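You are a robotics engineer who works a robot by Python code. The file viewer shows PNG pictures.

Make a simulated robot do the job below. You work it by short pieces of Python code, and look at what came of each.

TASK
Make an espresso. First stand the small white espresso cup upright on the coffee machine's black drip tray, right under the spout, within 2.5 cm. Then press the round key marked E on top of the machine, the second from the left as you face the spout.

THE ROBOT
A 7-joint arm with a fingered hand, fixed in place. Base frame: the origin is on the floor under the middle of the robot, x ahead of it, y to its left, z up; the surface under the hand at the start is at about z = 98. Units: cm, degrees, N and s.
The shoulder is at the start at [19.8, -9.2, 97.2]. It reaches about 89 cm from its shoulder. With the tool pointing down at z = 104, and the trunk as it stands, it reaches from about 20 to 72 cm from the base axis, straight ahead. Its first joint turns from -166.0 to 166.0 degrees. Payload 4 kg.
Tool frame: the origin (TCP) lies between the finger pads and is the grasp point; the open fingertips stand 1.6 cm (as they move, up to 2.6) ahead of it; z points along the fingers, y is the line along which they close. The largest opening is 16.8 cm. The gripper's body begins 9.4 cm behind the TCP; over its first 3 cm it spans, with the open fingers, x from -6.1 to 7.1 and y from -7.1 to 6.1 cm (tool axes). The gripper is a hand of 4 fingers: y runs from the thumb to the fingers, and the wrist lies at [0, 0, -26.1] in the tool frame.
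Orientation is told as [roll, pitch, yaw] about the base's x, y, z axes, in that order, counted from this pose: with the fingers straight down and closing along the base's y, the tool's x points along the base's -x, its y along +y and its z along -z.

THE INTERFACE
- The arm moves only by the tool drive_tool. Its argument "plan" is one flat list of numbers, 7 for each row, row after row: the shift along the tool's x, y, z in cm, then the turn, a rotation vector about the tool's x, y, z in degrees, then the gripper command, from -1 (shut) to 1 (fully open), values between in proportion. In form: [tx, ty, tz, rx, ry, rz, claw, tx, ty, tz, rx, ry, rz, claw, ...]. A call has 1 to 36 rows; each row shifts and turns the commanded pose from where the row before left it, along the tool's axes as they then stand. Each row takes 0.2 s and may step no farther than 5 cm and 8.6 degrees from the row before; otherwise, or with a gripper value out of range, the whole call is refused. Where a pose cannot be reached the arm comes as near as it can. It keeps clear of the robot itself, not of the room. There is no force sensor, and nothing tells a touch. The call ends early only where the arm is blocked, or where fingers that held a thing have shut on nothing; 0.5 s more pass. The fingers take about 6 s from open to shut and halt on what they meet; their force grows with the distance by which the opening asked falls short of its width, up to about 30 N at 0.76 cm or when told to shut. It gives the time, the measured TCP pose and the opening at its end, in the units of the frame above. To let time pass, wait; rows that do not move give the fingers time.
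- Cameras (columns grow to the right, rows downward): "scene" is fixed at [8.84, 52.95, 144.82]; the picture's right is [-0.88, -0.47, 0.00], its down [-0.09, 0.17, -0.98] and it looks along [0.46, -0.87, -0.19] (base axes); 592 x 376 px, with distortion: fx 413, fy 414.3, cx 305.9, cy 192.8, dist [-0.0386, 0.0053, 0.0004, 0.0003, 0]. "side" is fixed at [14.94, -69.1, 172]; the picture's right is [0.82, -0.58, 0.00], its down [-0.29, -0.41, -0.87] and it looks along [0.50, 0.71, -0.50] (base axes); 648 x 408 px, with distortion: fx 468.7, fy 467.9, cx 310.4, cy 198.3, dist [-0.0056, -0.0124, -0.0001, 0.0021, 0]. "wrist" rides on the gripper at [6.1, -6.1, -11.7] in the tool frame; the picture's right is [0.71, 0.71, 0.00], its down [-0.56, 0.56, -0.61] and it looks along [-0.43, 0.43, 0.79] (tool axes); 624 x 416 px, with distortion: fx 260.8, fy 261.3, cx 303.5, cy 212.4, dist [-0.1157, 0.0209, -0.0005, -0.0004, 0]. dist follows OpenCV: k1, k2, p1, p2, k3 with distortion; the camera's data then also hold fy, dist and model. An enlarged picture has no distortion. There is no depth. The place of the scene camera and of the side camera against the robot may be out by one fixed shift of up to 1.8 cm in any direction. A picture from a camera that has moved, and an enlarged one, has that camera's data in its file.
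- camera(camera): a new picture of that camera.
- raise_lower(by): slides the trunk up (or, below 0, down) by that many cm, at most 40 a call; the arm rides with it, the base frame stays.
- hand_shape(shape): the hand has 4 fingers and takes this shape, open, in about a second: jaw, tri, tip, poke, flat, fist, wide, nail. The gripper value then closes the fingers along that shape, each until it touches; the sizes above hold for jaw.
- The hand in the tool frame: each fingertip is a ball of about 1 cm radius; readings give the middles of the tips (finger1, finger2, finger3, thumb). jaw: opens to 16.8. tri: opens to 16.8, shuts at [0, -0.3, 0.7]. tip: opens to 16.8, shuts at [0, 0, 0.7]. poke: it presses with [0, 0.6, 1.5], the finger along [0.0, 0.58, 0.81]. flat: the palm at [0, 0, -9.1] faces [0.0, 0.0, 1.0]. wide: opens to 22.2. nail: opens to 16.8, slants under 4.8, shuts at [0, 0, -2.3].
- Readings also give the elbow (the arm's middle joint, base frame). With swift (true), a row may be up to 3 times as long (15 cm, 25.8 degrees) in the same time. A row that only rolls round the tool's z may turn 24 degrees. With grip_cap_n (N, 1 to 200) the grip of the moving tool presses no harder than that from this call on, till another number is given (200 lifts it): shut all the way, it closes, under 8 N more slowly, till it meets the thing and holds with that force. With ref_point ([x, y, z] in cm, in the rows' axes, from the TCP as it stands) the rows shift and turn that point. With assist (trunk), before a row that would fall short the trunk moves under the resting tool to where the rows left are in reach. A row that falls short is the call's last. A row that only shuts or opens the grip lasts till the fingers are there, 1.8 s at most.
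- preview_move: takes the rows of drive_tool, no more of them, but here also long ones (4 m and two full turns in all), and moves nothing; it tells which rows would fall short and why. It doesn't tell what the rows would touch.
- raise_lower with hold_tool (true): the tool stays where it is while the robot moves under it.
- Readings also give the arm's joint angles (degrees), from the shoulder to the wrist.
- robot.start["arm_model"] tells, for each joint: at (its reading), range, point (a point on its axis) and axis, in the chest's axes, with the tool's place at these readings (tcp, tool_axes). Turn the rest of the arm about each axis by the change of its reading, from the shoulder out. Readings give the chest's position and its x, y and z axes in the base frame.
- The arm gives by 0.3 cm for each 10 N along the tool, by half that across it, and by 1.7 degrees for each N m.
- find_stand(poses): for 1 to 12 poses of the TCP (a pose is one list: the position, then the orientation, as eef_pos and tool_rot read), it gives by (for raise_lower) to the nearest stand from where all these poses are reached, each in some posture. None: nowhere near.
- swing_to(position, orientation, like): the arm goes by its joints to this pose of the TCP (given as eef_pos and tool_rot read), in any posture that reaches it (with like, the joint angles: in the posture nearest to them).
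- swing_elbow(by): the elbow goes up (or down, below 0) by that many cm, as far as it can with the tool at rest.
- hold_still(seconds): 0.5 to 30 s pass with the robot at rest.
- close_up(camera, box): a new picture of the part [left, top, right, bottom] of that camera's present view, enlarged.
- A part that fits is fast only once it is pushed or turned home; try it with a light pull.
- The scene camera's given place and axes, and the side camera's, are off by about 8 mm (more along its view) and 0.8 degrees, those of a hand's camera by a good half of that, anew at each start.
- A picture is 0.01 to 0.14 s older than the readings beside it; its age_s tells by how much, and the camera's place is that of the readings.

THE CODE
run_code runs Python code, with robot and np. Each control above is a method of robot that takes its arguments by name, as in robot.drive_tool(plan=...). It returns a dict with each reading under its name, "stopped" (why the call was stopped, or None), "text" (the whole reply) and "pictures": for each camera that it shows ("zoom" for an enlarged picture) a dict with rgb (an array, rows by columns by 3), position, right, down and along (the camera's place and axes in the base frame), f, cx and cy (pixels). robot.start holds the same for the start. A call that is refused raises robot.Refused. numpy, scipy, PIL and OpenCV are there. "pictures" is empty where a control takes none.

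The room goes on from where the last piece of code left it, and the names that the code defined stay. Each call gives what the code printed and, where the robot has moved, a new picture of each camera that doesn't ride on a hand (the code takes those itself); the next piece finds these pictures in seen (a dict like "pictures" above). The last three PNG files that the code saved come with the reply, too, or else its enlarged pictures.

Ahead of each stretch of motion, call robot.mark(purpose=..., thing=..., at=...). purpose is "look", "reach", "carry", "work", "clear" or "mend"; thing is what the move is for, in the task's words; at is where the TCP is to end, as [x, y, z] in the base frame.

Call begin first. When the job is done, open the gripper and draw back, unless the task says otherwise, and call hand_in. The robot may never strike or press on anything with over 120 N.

Request:
begin()

```text
The code runs in /workdir/runs/start0.
clock: 0.0
eef_pos: [47.83, -24.71, 108.84]
tool_rot: [0.1, -0.1, 0.0]
gripper_width: 16.77
shape: jaw
fingertips: [[9.32, 0.08, 0.78], [-0.04, 9.36, 0.73], [-9.35, 0.05, 0.72], [-0.03, -9.27, 0.59]]
joint angles: [33.5, 0.4, 0.2, 89.8, -20.8, 90.0, -103.1]
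elbow: [23.17, -11.06, 131.41]
trunk travel left (down, up): [-53.6, 5.4]
chest position: [-0.03, 0.06, 105.19]
chest axes: [[1.0, 0.0, 0.0], [0.0, 1.0, 0.0], [0.0, 0.0, 1.0]]
at 0 s; pictures: scene, side
```

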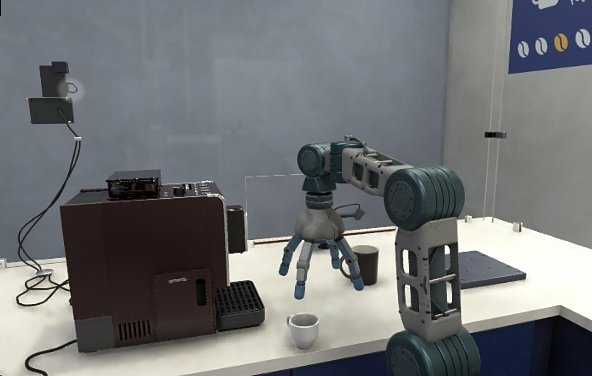

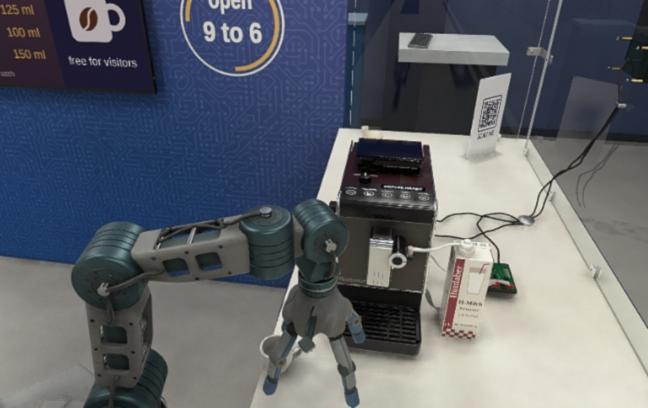

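```python
from PIL import Image
import json
print(robot.start.keys())
print(robot.start['arm_model'])
def sv(p,name,scale=1):
    im=Image.fromarray(np.asarray(p['rgb']).astype(np.uint8))
    if scale!=1: im=im.resize((int(im.width*scale),int(im.height*scale)),Image.LANCZOS)
    im.save(name)
r=robot.camera(camera='wrist'); w0=r['pictures']['wrist']; print({k:v for k,v in w0.items() if k!='rgb'}); sv(w0,'w0.png',2)
r=robot.close_up(camera='scene',box=[180,250,380,376]); zs1=r['pictures']['zoom']; print({k:v for k,v in zs1.items() if k!='rgb'}, zs1['rgb'].shape); sv(zs1,'zs1.png')
r=robot.close_up(camera='side',box=[320,130,460,230]); zd1=r['pictures']['zoom']; print({k:v for k,v in zd1.items() if k!='rgb'}, zd1['rgb'].shape); sv(zd1,'zd1.png')
```

```text
dict_keys(['stopped', 'text', 'clock', 'eef_pos', 'tool_rot', 'gripper_width', 'shape', 'fingertips', 'joint angles', 'elbow', 'trunk travel left (down, up)', 'chest position', 'chest axes', 'pictures', 'arm_model'])
{'at': [33.5, 0.37, 0.2, 89.8, -20.79, 89.99, -103.08], 'range': [[-164.0, 164.0], [-135.0, 135.0], [-84.0, 118.0], [2.0, 147.0], [-84.0, 84.0], [-115.0, 115.0], [-172.0, 172.0]], 'point': [[6.0, 0.0, -15.97], [19.84, -9.16, -7.97], [19.84, -9.16, 0.01], [22.9, -11.21, 26.22], [40.46, -23.0, 29.82], [47.76, -24.7, 29.82], [47.76, -24.7, 22.82]], 'axis': [[0.0, 0.0, -1.0], [0.0, 0.0, -1.0], [0.5573, 0.8303, 0.0], [0.5573, 0.8303, 0.0], [0.0, 0.0, -1.0], [0.2263, 0.9741, 0.0], [0.0001, 0.0, -1.0]], 'slides': [False, False, False, False, False, False, False], 'tcp': [47.76, -24.7, 3.74], 'tool_axes': [[-1.0, -0.0001, -0.0001], [-0.0001, 1.0, 0.0], [0.0001, 0.0, -1.0]]}
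{'position': array([ 41.53, -30.86, 120.67]), 'right': array([-0.7074,  0.7068, -0.0008]), 'down': array([0.5572, 0.5585, 0.6146]), 'along': array([ 0.4348,  0.4344, -0.7889]), 'f': 260.8, 'cx': 303.5, 'cy': 212.4, 'fy': 261.3, 'dist': array([-0.1157,  0.0209, -0.0005, -0.0004,  0.    ]), 'model': 'radial', 'age_s': 0.094}
{'position': array([  8.84,  52.95, 144.82]), 'right': array([-0.8821, -0.471 ,  0.    ]), 'down': array([-0.0901,  0.1687, -0.9815]), 'along': array([ 0.4623, -0.8658, -0.1913]), 'f': 1210.5, 'cx': 373.1, 'cy': -164.3, 'age_s': 0.089} (380, 592, 3)
{'position': array([ 14.94, -69.1 , 172.  ]), 'right': array([ 0.8157, -0.5785,  0.    ]), 'down': array([-0.2876, -0.4055, -0.8677]), 'along': array([ 0.5019,  0.7078, -0.4971]), 'f': 1922.1, 'cx': -2.0, 'cy': 280.4, 'age_s': 0.092} (411, 648, 3)
at 0 s; pictures: w0.png, zs1.png, zd1.png
```

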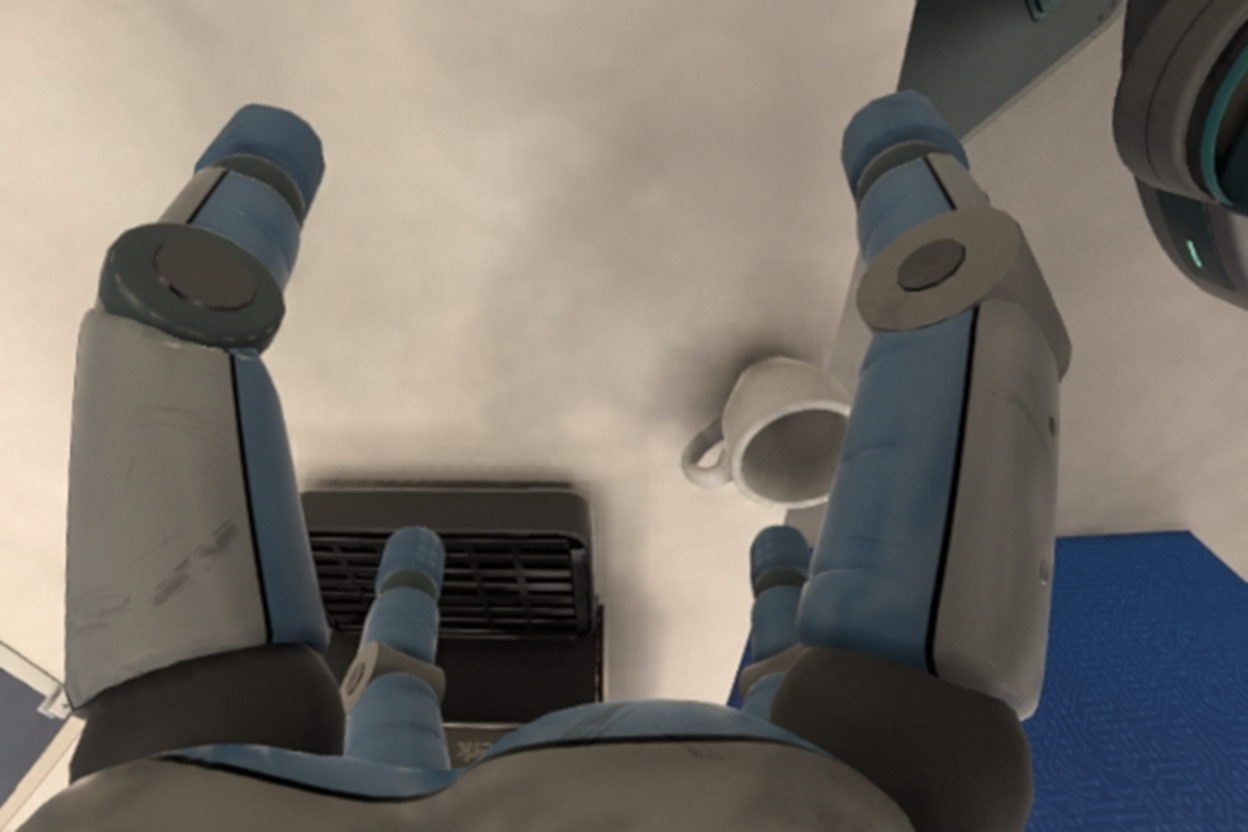

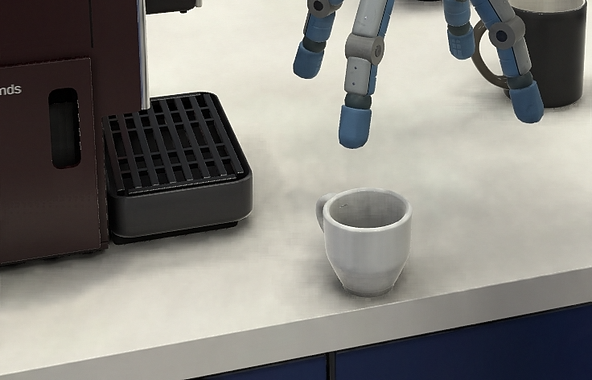

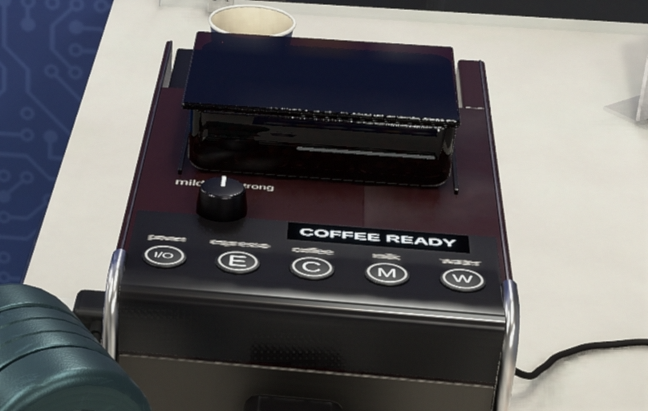

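```python
def cu(cam,box,name,scale=2):
    r=robot.close_up(camera=cam,box=box); z=r['pictures']['zoom']; print(name,{k:v for k,v in z.items() if k in('f','cx','cy')}, z['rgb'].shape); sv(z,name+'.png',scale); return z
zd2=cu('side',[330,215,470,365],'zd2')
zs2=cu('scene',[160,165,300,345],'zs2')
zd3=cu('side',[240,310,380,408],'zd3')
```

```text
zd2 {'f': 1279.2, 'cx': 79.6, 'cy': -45.7} (411, 648, 3)
zs2 {'f': 866.2, 'cx': 456.7, 'cy': 58.4} (380, 592, 3)
zd3 {'f': 1948.4, 'cx': 326.7, 'cy': -465.1} (411, 648, 3)
at 0 s; pictures: zd2.png, zs2.png, zd3.png
```

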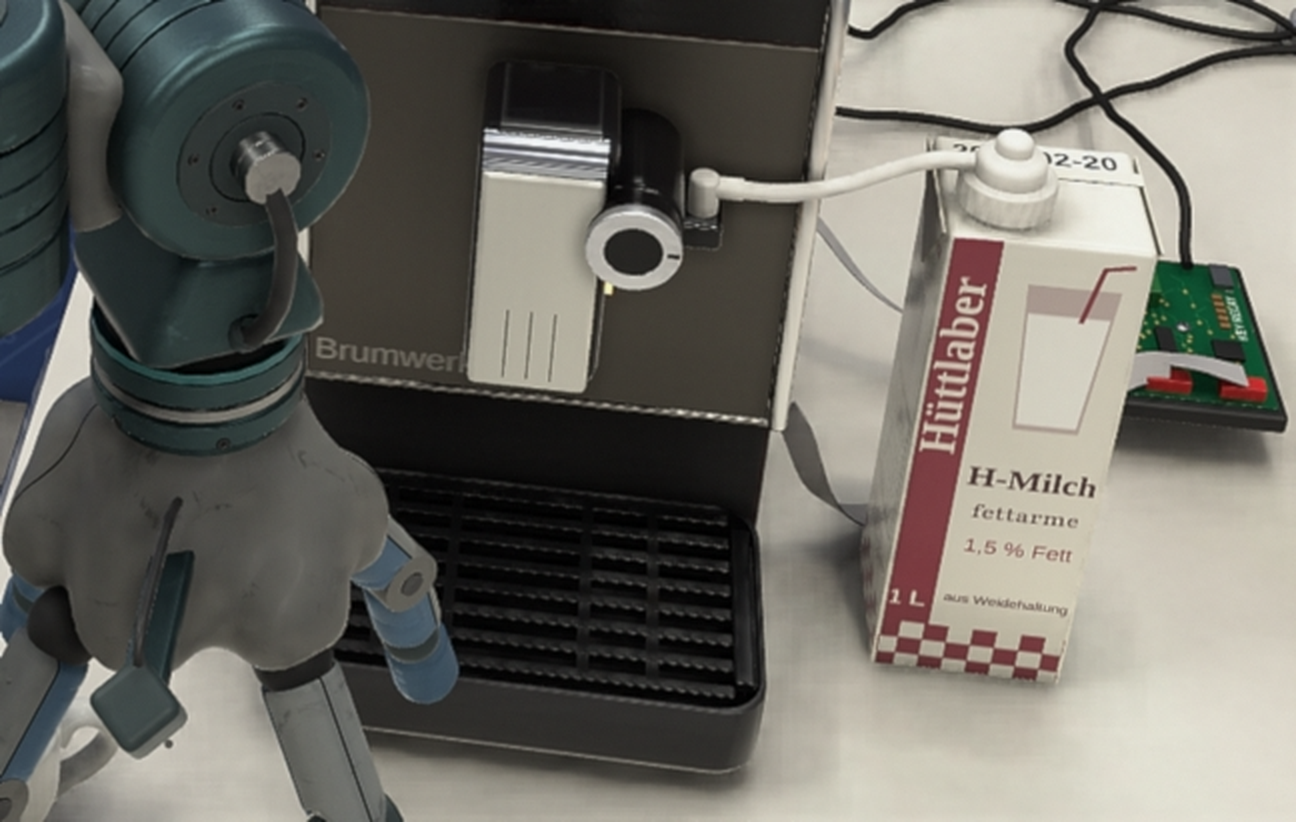

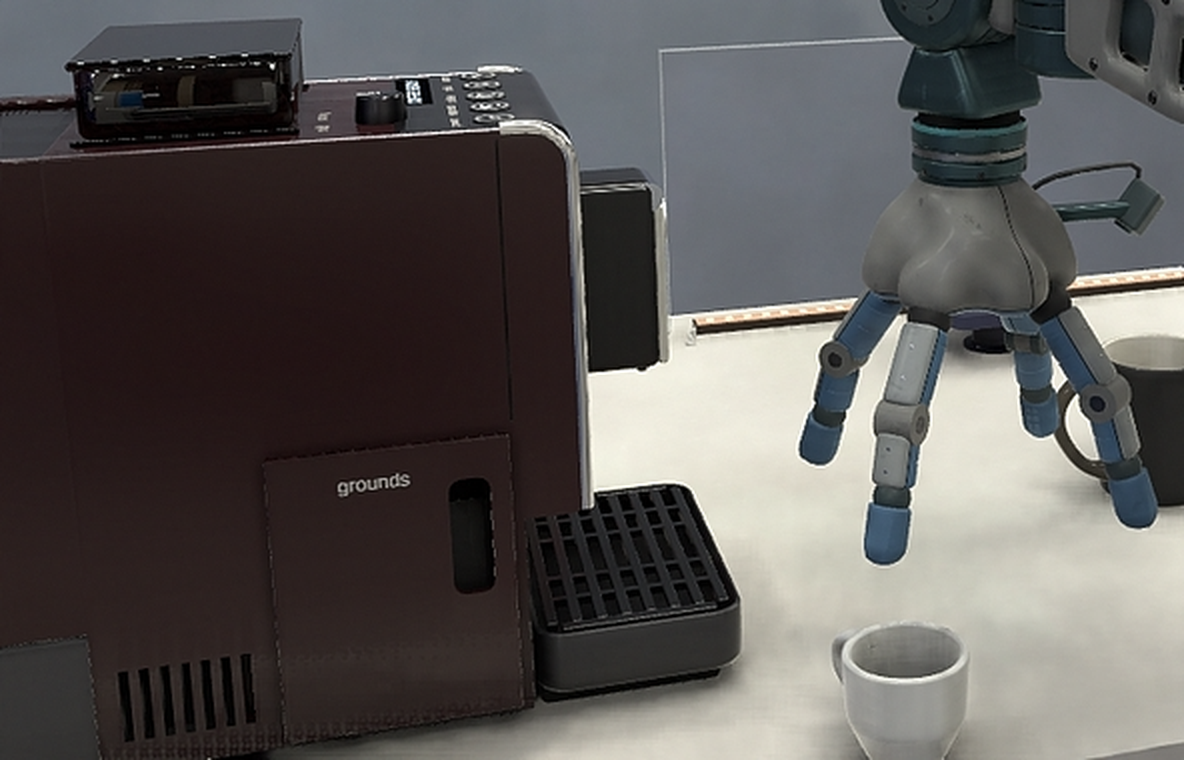

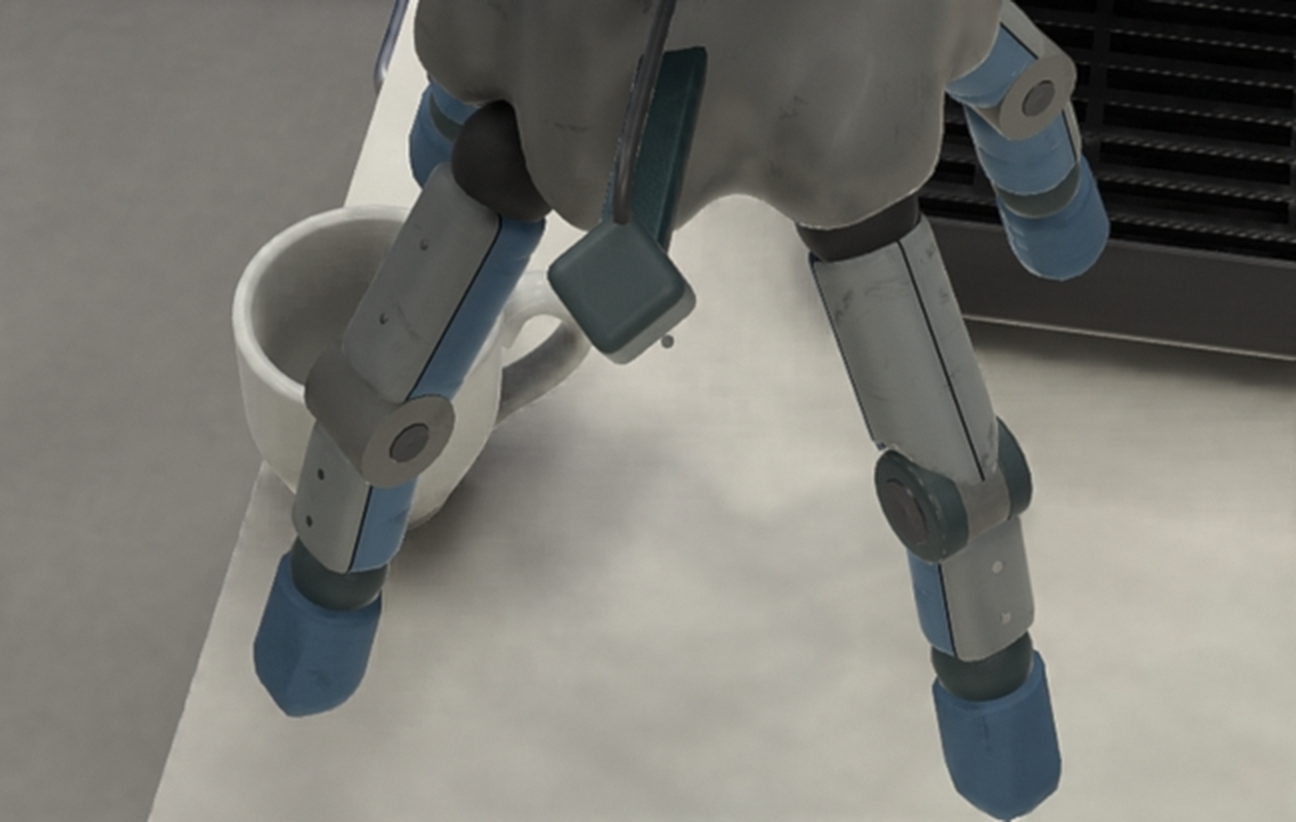

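```python
import cv2
from scipy.spatial.transform import Rotation as Rot
from scipy.optimize import least_squares
R0=np.diag([-1.,1,-1])
def Rtool(rpy): return Rot.from_euler('xyz',rpy,degrees=True).as_matrix()@R0
def rpy_of(R): return Rot.from_matrix(R@R0.T).as_euler('xyz',degrees=True)
def camR(p):
    M=np.array([p['right'],p['down'],p['along']]).T
    U,_,V=np.linalg.svd(M); return U@V
def Kof(p): return np.array([[p['f'],0,p['cx']],[0,p.get('fy',p['f']),p['cy']],[0,0,1.]])
def ray(p,u,v):
    d=p.get('dist',None)
    x=cv2.undistortPointsIter(np.array([[[u,v]]],float),Kof(p),np.zeros(5) if d is None else np.array(d,float),None,None,(3,100,1e-10))[0,0]
    r=camR(p)@np.array([x[0],x[1],1.]); return np.array(p['position'],float), r/np.linalg.norm(r)
def proj(p,X):
    X=np.atleast_2d(X).astype(float); Y=(X-p['position'])@camR(p)
    d=p.get('dist',None)
    return cv2.projectPoints(Y,np.zeros(3),np.zeros(3),Kof(p),np.zeros(5) if d is None else np.array(d,float))[0][:,0]
def tri(*rays):
    A=np.zeros((3,3));b=np.zeros(3)
    for o,d in rays:
        M=np.eye(3)-np.outer(d,d);A+=M;b+=M@o
    X=np.linalg.solve(A,b)
    return X,[round(float(np.linalg.norm(np.cross(X-o,d))),2) for o,d in rays]
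def onz(r,z): o,d=r; return o+d*(z-o[2])/d[2]
np.set_printoptions(precision=2,suppress=True)
S=robot.start
Rt=Rtool(S['tool_rot']); tips=np.array(S['eef_pos'])+np.array(S['fingertips'])@Rt.T
print(tips)
print('zs2',proj(zs2,tips)*2); print('zd3',proj(zd3,tips)*2); print('w0',proj(w0,tips)*2)
print('cup rim ctr',tri(ray(zs2,906/2,653/2),ray(w0,805/2,453/2)), tri(ray(zs2,906/2,653/2),ray(zd3,365/2,305/2)))
print('E',tri(ray(zs2,489/2,108/2),ray(zd1,237,262)))
print('spout bottom front left', tri(ray(zs2,665/2,361/2),ray(zd2,470/2,382/2)))
for cam,box,n in [('scene',[270,300,340,360],'zs3'),('scene',[200,225,270,275],'zs4'),('scene',[165,170,235,210],'zs5')]:
    globals()[n]=cu(cam,box,n)
```

```text
[[ 38.51 -24.63 108.04]
 [ 47.87 -15.35 108.13]
 [ 57.18 -24.66 108.14]
 [ 47.86 -33.98 108.23]]
zs2 [[1117.66  517.44]
 [ 866.88  548.36]
 [ 804.17  449.7 ]
 [1026.07  422.97]]
zd3 [[ 316.29  661.86]
 [ 462.45  160.24]
 [1057.36  235.35]
 [1002.05  755.86]]
w0 [[888.92 167.41]
 [778.14 543.37]
 [430.7  543.22]
 [316.   168.86]]
cup rim ctr (array([ 45.55, -14.51, 103.75]), [0.29, 0.29]) (array([ 45.5 , -14.4 , 103.87]), [0.33, 0.33])
E (array([ 68.31, -12.71, 128.7 ]), [0.21, 0.21])
spout bottom front left (array([ 63.  , -19.67, 114.03]), [0.18, 0.18])
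zs3 {'f': 2589.9, 'cx': 301.8, 'cy': -672.0} (380, 592, 3)
zs4 {'f': 3129.2, 'cx': 834.9, 'cy': -243.7} (380, 592, 3)
zs5 {'f': 3461.6, 'cx': 1186.8, 'cy': 213.4} (380, 592, 3)
at 0 s; pictures: zs3.png, zs4.png, zs5.png
```

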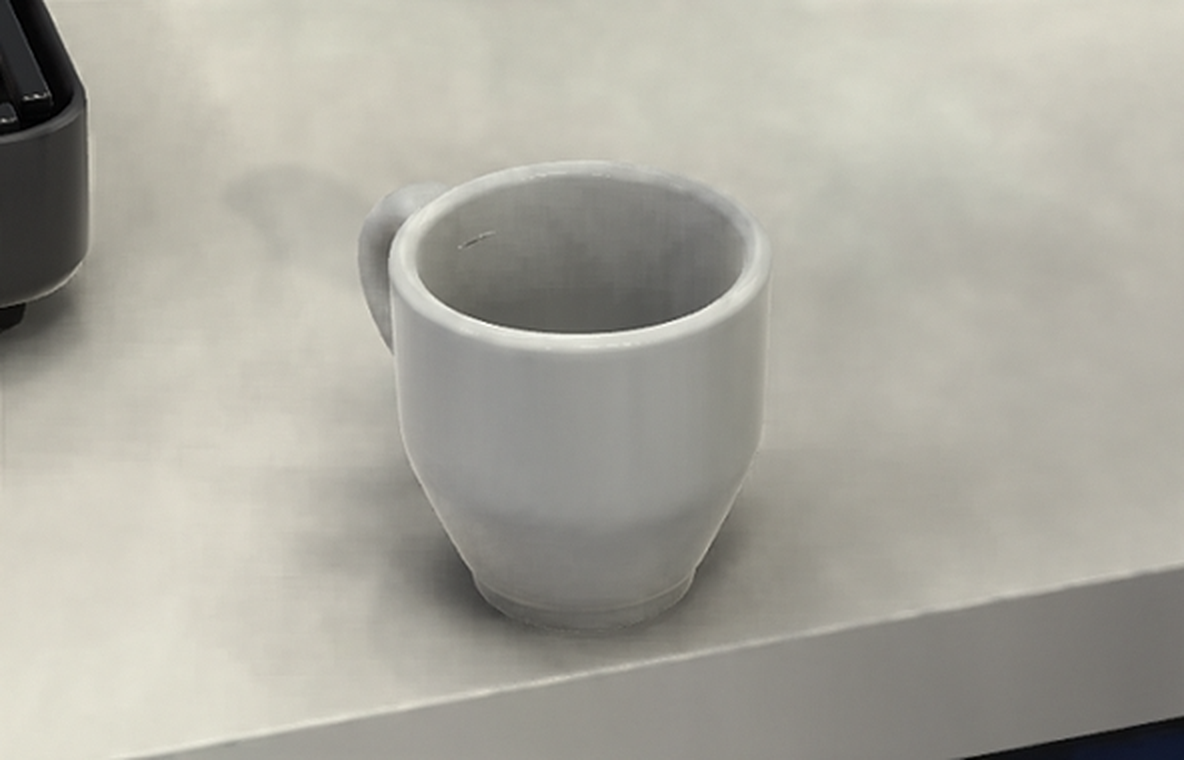

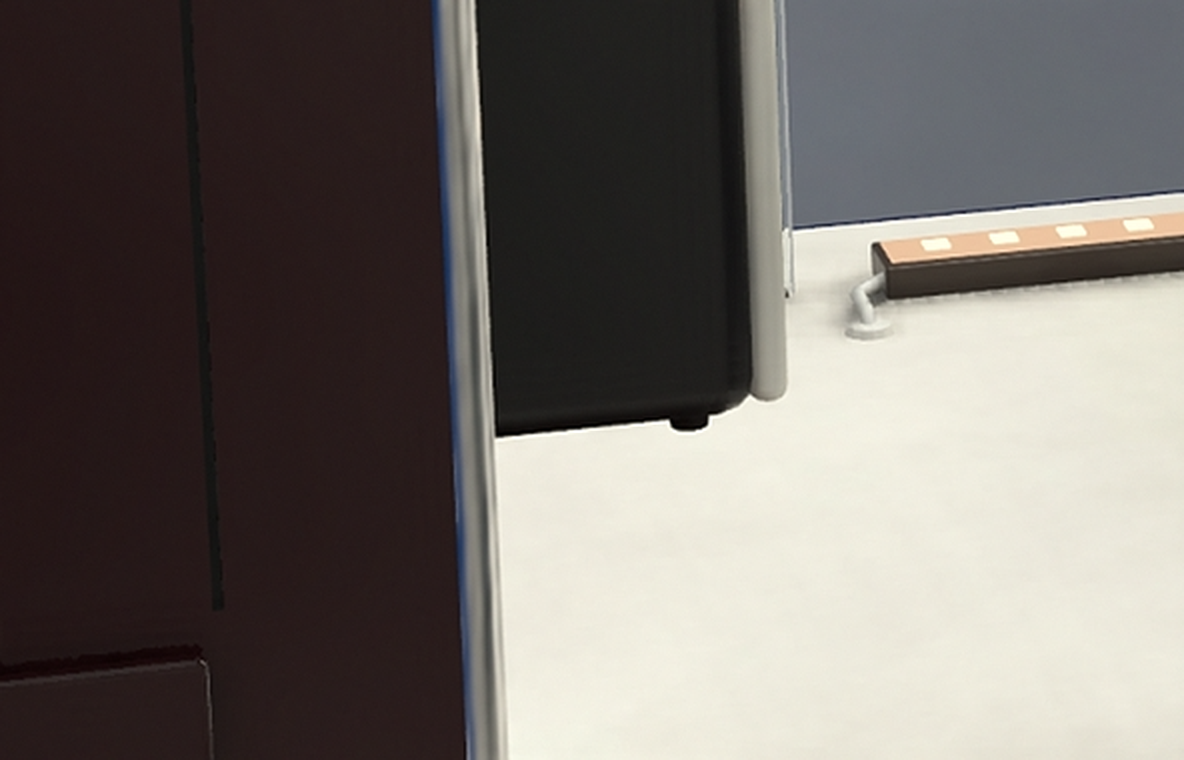

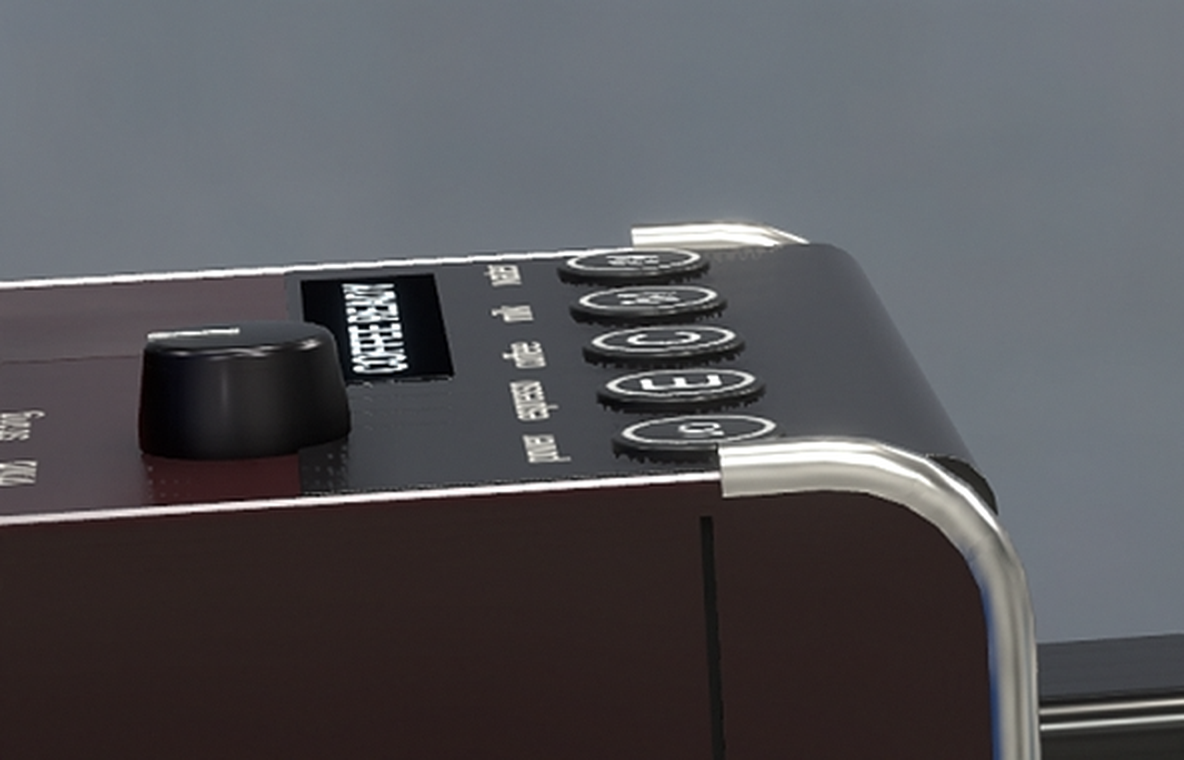

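```python
zs6=cu('scene',[270,195,375,305],'zs6')
zs7=cu('scene',[200,270,280,340],'zs7')
zd4=cu('side',[350,220,430,295],'zd4')
def bright(p,name,g=0.5,scale=2):
    a=(255*(p['rgb']/255.)**g).astype(np.uint8); sv({'rgb':a},name,scale)
bright(zs7,'zs7.png',0.6); bright(zd4,'zd4.png',0.6)
```

```text
zs6 {'f': 1424.7, 'cx': 238.4, 'cy': -7.7} (380, 592, 3)
zs7 {'f': 2217.3, 'cx': 651.9, 'cy': -413.7} (380, 592, 3)
zd4 {'f': 2561.4, 'cx': -110.7, 'cy': -118.6} (411, 648, 3)
at 0 s; pictures: zs6.png, zs7.png, zd4.png
```

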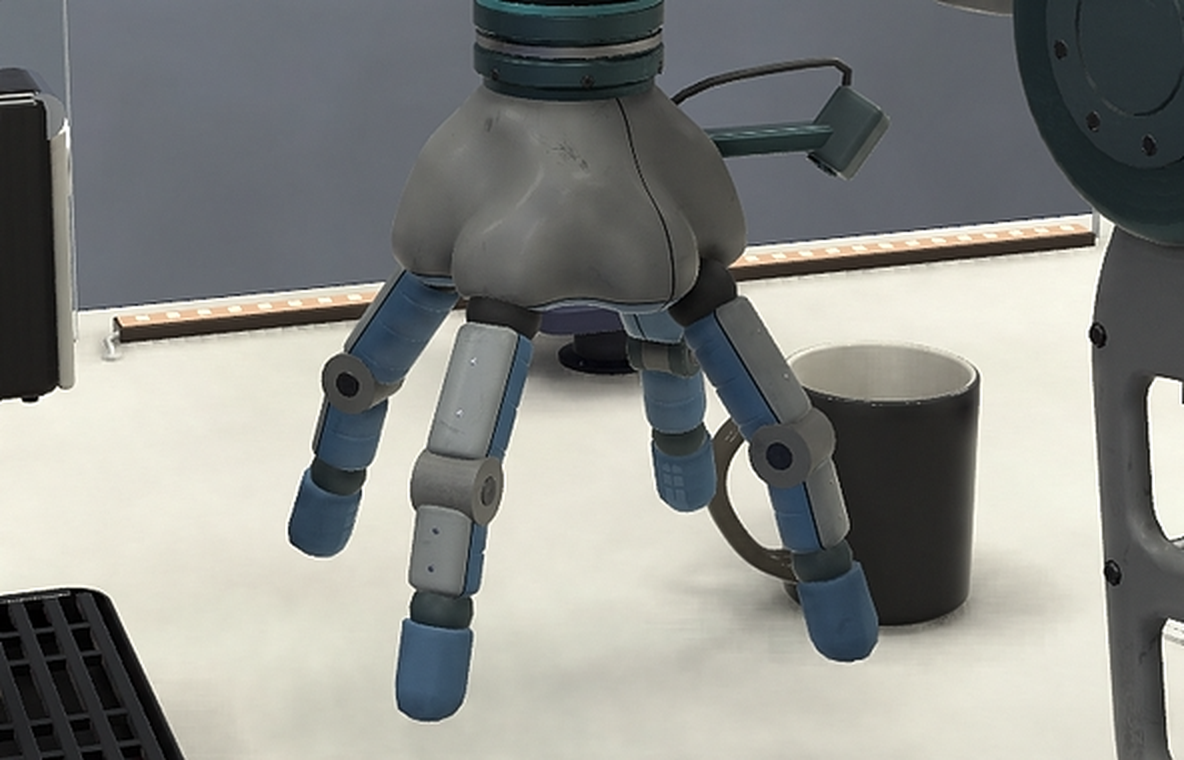

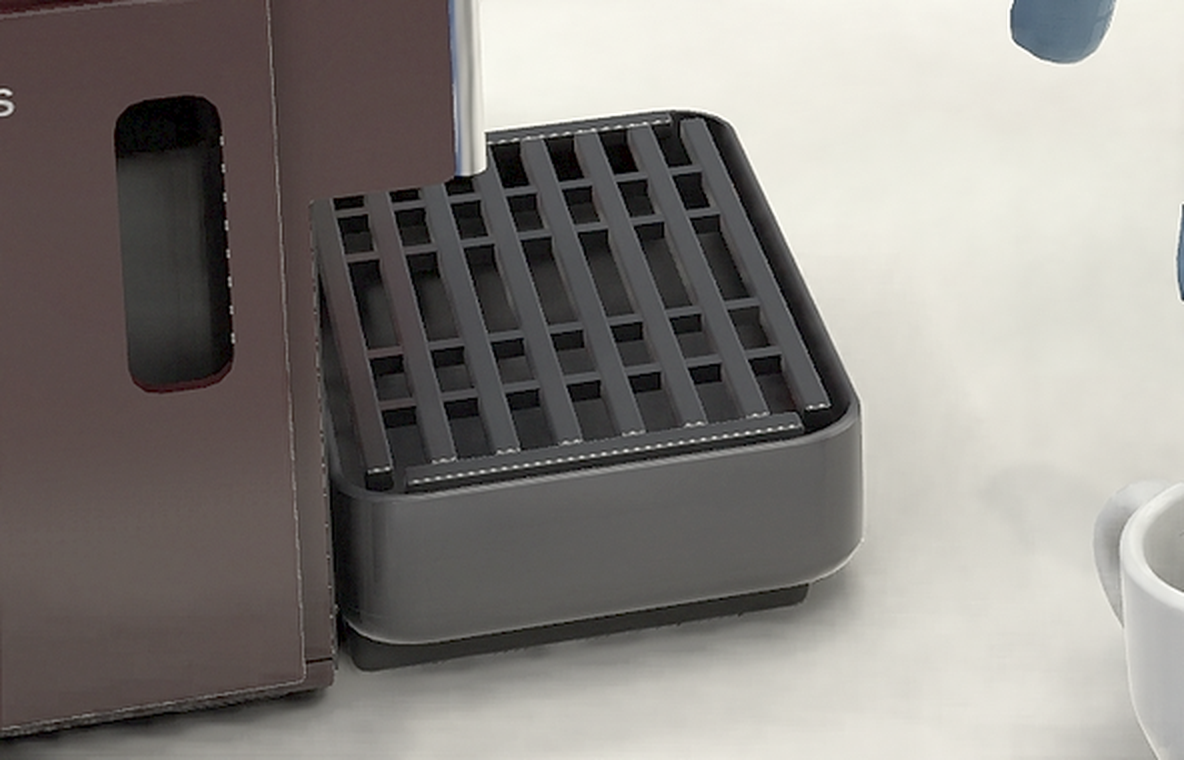

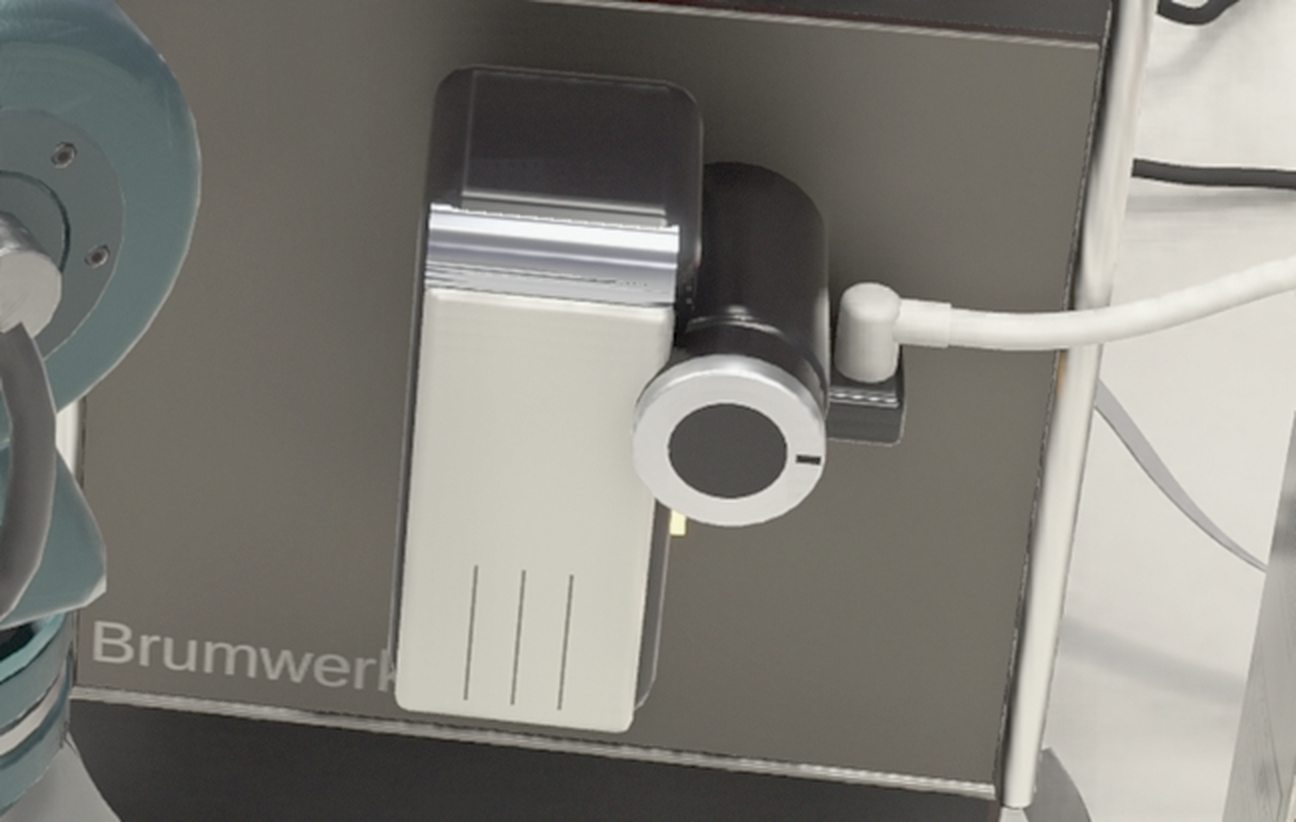

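```python
zw1=cu('wrist',[140,230,330,400],'zw1'); bright(zw1,'zw1.png',0.6)
zw2=cu('wrist',[325,165,455,270],'zw2')
zd5=cu('side',[335,285,435,365],'zd5'); bright(zd5,'zd5.png',0.55)
```

```text
zw1 {'f': 563.3, 'cx': 478.3, 'cy': -38.1} (414, 624, 3)
zw2 {'f': 983.8, 'cx': -28.3, 'cy': 186.3} (414, 624, 3)
zd5 {'f': 2394.6, 'cx': -56.6, 'cy': -443.5} (411, 648, 3)
at 0 s; pictures: zw1.png, zw2.png, zd5.png
```

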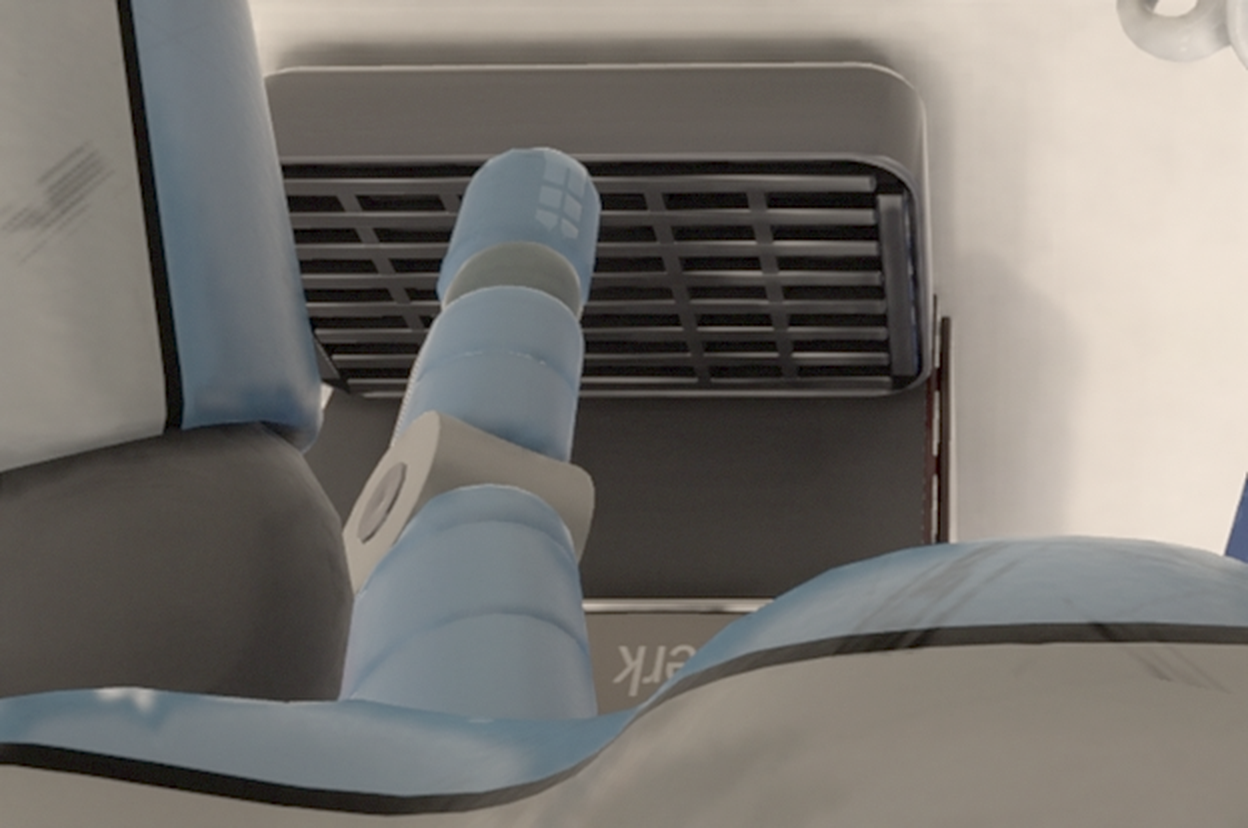

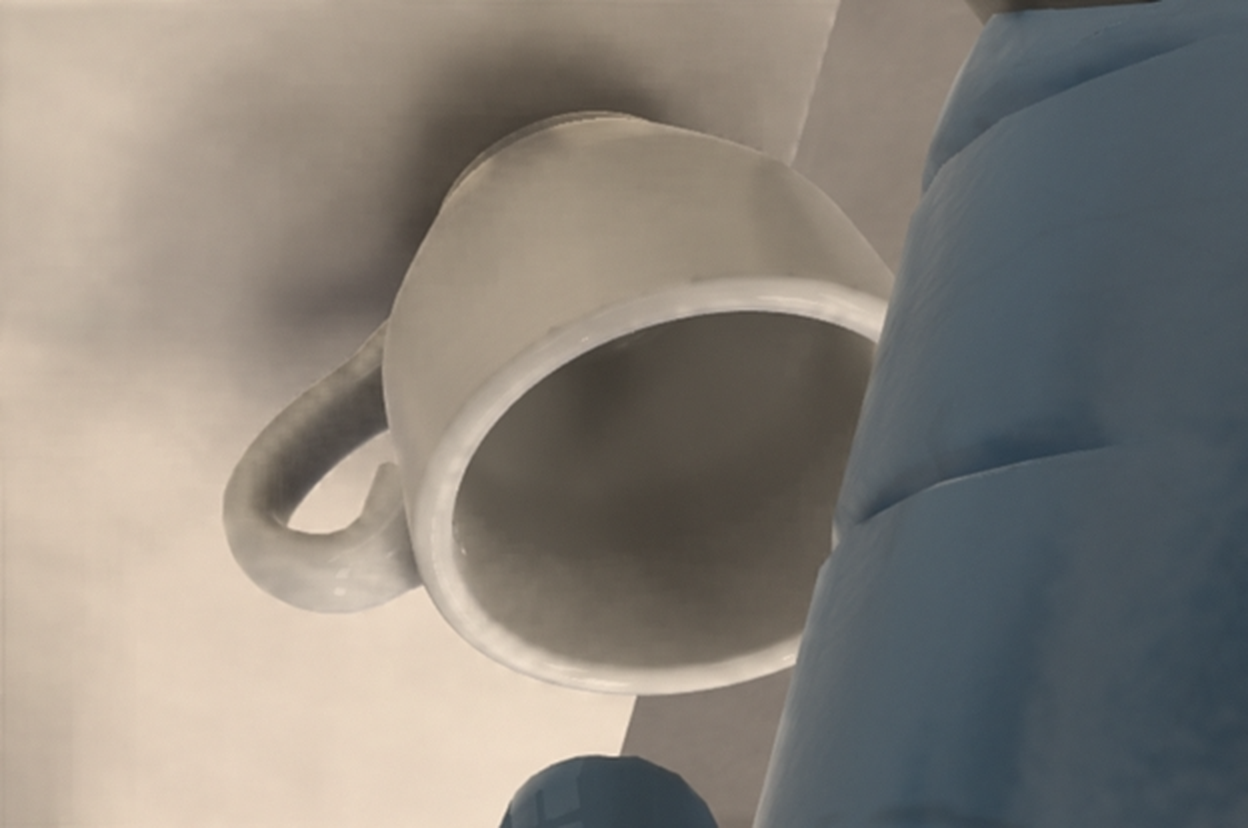

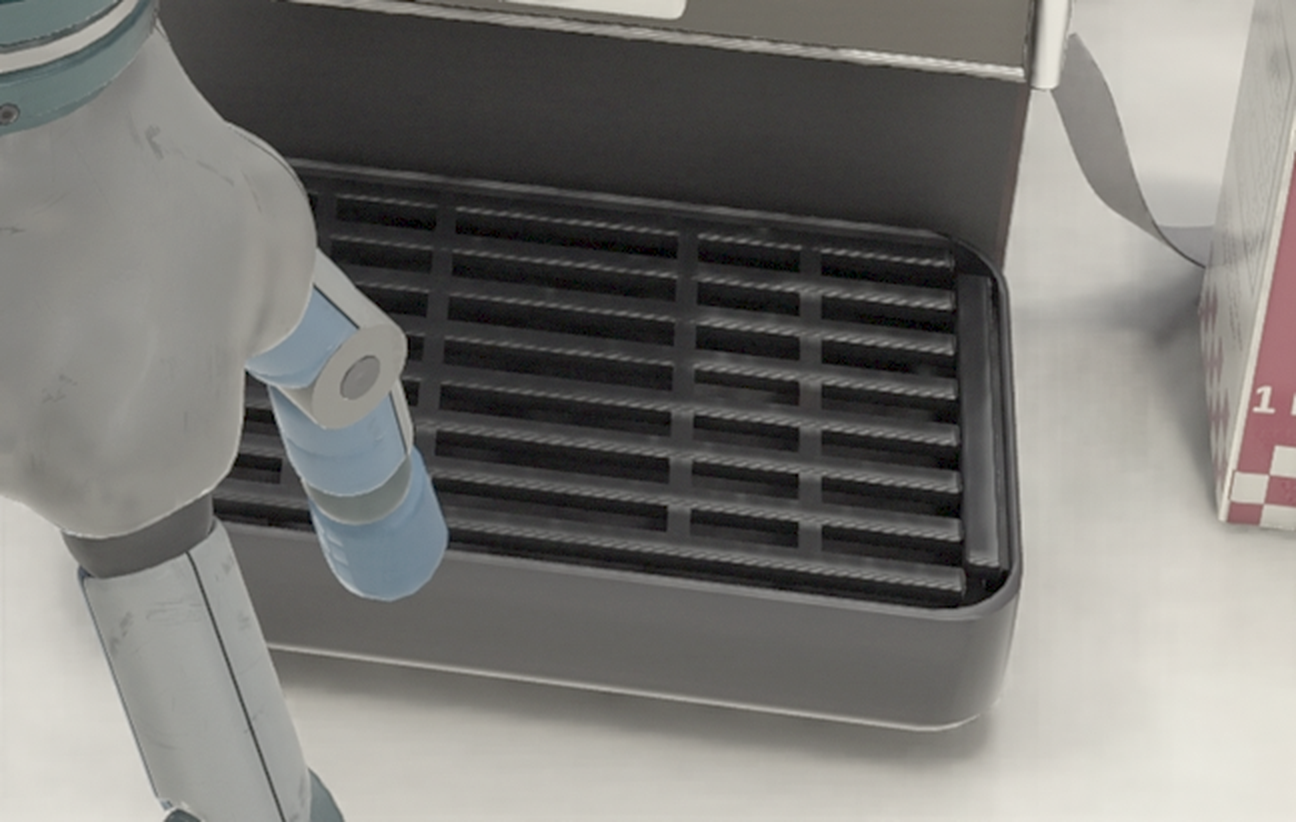

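```python
P0=np.array(S['eef_pos']); 
camof={}
def adj(p,d):
    q=dict(p); R=camR(p); q['position']=np.array(p['position'])+R@d[:3]; R2=R@Rot.from_rotvec(d[3:6],degrees=True).as_matrix()
    q['right'],q['down'],q['along']=R2.T; return q
names=dict(mx=65,my=-20,yaw=45,ks=-7,kz=128.7,kp=3.3,tf=5,tb=-5,tl=8,tz=102.3,c1=2.5,c2=5,rs=-4,rl=9,rz=109,ts=-7,tzz=128.7,rk=8.2,zk=-4.6,hw=1.1,rkt=8.2,zkt=-4.6,hwt=1.2,sf=2,sw=2.2,sz=113.7)
nk=list(names)
def M2B(m,s,l,z):
    a=np.radians(m['yaw']); f=np.array([np.cos(a),np.sin(a),0]); L=np.array([-np.sin(a),np.cos(a),0])
    return np.array([m['mx'],m['my'],0])-f*s+L*l+np.array([0,0,z])
def T2B(v): return P0+Rt@np.array(v)
def obs(m):
    O=[]
    def A(c,p,uv,X,sig,sc=2): O.append((c,p,(np.array(uv,float)+0.5)/sc-0.5,X,sig))
    for i,uv in enumerate([(843,627),(431,686),(320,525),(685,481)]): A(0,zs6,uv,tips[i],0.12)
    for i,uv in [(0,(314,655)),(2,(1059,230)),(3,(1000,760))]: A(1,zd3,uv,tips[i],0.12)
    A(2,zw1,(532,215),tips[2],0.12)
    for i,uv in [(0,(903,150)),(1,(780,553)),(3,(263,160))]: A(2,w0,uv,tips[i],0.12)
    rk,zk,hw=m['rk'],m['zk'],m['hw']
    A(0,zs6,(778,457),T2B([rk,hw,zk]),.07); A(1,zd3,(409,442),T2B([rk,-hw,zk]),.07); A(2,w0,(931,265),T2B([rk,-hw,zk]),.07)
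    A(0,zs6,(347,384),T2B([-rk,hw,zk]),.07); A(1,zd3,(1038,98),T2B([-rk,-hw,zk]),.07); A(2,zw1,(383,502),T2B([-rk,-hw,zk]),.07)
    A(0,zs6,(488,491),T2B([hw,rk,zk]),.07)
    X=T2B([m['hwt'],-m['rkt'],m['zkt']]); A(1,zd3,(905,510),X,.07); A(2,w0,(208,273),X,.07)
    for i,(a,b) in enumerate(zip([(164,256),(237,261),(311,266.5),(387,272.5),(462,279)],[(698,431),(681,383),(664,339),(648,299),(634,261)])):
        X=M2B(m,m['ks'],(2-i)*m['kp'],m['kz']); A(1,zd1,a,X,.06,1); A(0,zs5,b,X,.06)
    X=M2B(m,m['tf'],m['tl'],m['tz']); A(0,zs7,(818,406),X,.08); A(2,zw1,(873,186),X,.1)
    X=M2B(m,m['tf'],-m['tl'],m['tz']); A(0,zs7,(692,121),X,.08); A(1,zd5,(962,577),X,.1)
    X=M2B(m,m['tb'],m['tl'],m['tz']); A(0,zs7,(378,469),X,.08); A(2,zw1,(890,385),X,.1)
    X=M2B(m,m['tb'],-m['tl'],m['tz']); A(1,zd5,(952,256),X,.1)
    A(0,zs7,(469,173),M2B(m,m['rs'],m['rl'],m['rz']),.1); A(1,zd5,(1044,82),M2B(m,m['rs'],-m['rl'],m['rz']),.1)
    X=M2B(m,m['ts'],-m['rl'],m['tzz']); A(0,zs5,(633,247),X,.15); A(1,zd1,(509,285),X,.15,1)
    X=M2B(m,m['ts'],m['rl'],m['tzz']); A(0,zs5,(721,472),X,.15); A(1,zd1,(118,255),X,.15,1)
    X=M2B(m,m['sf'],m['sw'],m['sz']); A(0,zs4,(784,400),X,.1); A(1,zd4,(395,709),X,.1)
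    A(1,zd4,(632,733),M2B(m,m['sf'],-m['sw'],m['sz']),.1)
    return O
def res(x,show=False):
    m=dict(zip(nk,x[18:])); r=[]
    for c,p,uv,X,sig in obs(m):
        q=adj(p,x[6*c:6*c+6]); dep=(X-q['position'])@q['along']
        e=(proj(q,X)[0]-uv)*dep/q['f']; r+=list(e/sig)
        if show: print(c,uv,e)
    for c,(sp,sr) in enumerate([(1,.6),(1,.6),(.45,.4)]):
        r+=list(x[6*c:6*c+3]/sp)+list(x[6*c+3:6*c+6]/sr)
    r.append((m['sf']-2)/0.01)
    return np.array(r)
sol=least_squares(res,np.r_[np.zeros(18),list(names.values())],loss='soft_l1')
res(sol.x,True); D=sol.x[:18].reshape(3,6); m=dict(zip(nk,sol.x[18:])); print(D); print({k:round(v,2) for k,v in m.items()})
```

```text
0 [421.25 313.25] [-0.05  0.13]
0 [215.25 342.75] [-0.07 -0.01]
0 [159.75 262.25] [-0.02  0.06]
0 [342.25 240.25] [-0.01 -0.05]
1 [156.75 327.25] [-0.06 -0.03]
1 [529.25 114.75] [-0.01 -0.05]
1 [499.75 379.75] [ 0.01 -0.22]
2 [265.75 107.25] [-0.06 -0.04]
2 [451.25  74.75] [-0.15  0.  ]
2 [389.75 276.25] [-0.04  0.03]
2 [131.25  79.75] [ 0.21 -0.02]
0 [388.75 228.25] [ 0.01 -0.02]
1 [204.25 220.75] [0.01 0.02]
2 [465.25 132.25] [0.06 0.01]
0 [173.25 191.75] [0.04 0.  ]
1 [518.75  48.75] [0.01 0.05]
2 [191.25 250.75] [-0.01 -0.  ]
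0 [243.75 245.25] [-0.   -0.01]
1 [452.25 254.75] [-0.    0.01]
2 [103.75 136.25] [-0.    0.01]
1 [164. 256.] [-0.01 -0.05]
0 [348.75 215.25] [ 0. -0.]
1 [237. 261.] [ 0.   -0.01]
0 [340.25 191.25] [-0.01  0.01]
1 [311.  266.5] [0.01 0.01]
0 [331.75 169.25] [0.   0.01]
1 [387.  272.5] [-0.04  0.02]
0 [323.75 149.25] [ 0.01 -0.  ]
1 [462. 279.] [0. 0.]
0 [316.75 130.25] [ 0.01 -0.  ]
0 [408.75 202.75] [-0.01  0.01]
2 [436.25  92.75] [ 0.03 -0.01]
0 [345.75  60.25] [ 0.01 -0.04]
1 [480.75 288.25] [-0.05 -0.  ]
0 [188.75 234.25] [0.01 0.02]
2 [444.75 192.25] [-0.01 -0.  ]
1 [475.75 127.75] [-0.01 -0.02]
0 [234.25  86.25] [0.01 0.  ]
1 [521.75  40.75] [-0.02 -0.01]
0 [316.25 123.25] [ 0.01 -0.02]
1 [509. 285.] [0.04 0.06]
0 [360.25 235.75] [-0.02 -0.  ]
1 [118. 255.] [-0.   -0.03]
0 [391.75 199.75] [-0.04 -0.04]
1 [197.25 354.25] [0.18 0.01]
1 [315.75 366.25] [0.4  0.07]
[[-0.9   0.85  0.38  0.3   0.18  0.56]
 [ 0.41  0.77  0.33  0.31 -0.24  0.04]
 [ 0.39 -0.16  1.    0.06 -0.11  0.42]]
{'mx': np.float64(66.27), 'my': np.float64(-19.56), 'yaw': np.float64(44.87), 'ks': np.float64(-6.63), 'kz': np.float64(128.45), 'kp': np.float64(3.37), 'tf': np.float64(3.61), 'tb': np.float64(-5.21), 'tl': np.float64(7.81), 'tz': np.float64(102.38), 'c1': np.float64(-3.25), 'c2': np.float64(7.03), 'rs': np.float64(-3.27), 'rl': np.float64(8.86), 'rz': np.float64(108.82), 'ts': np.float64(-6.53), 'tzz': np.float64(128.34), 'rk': np.float64(7.55), 'zk': np.float64(-4.87), 'hw': np.float64(1.02), 'rkt': np.float64(7.54), 'zkt': np.float64(-4.95), 'hwt': np.float64(1.08), 'sf': np.float64(2.0), 'sw': np.float64(2.12), 'sz': np.float64(113.69)}
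at 0 s; pictures: none, as the robot has not moved
```

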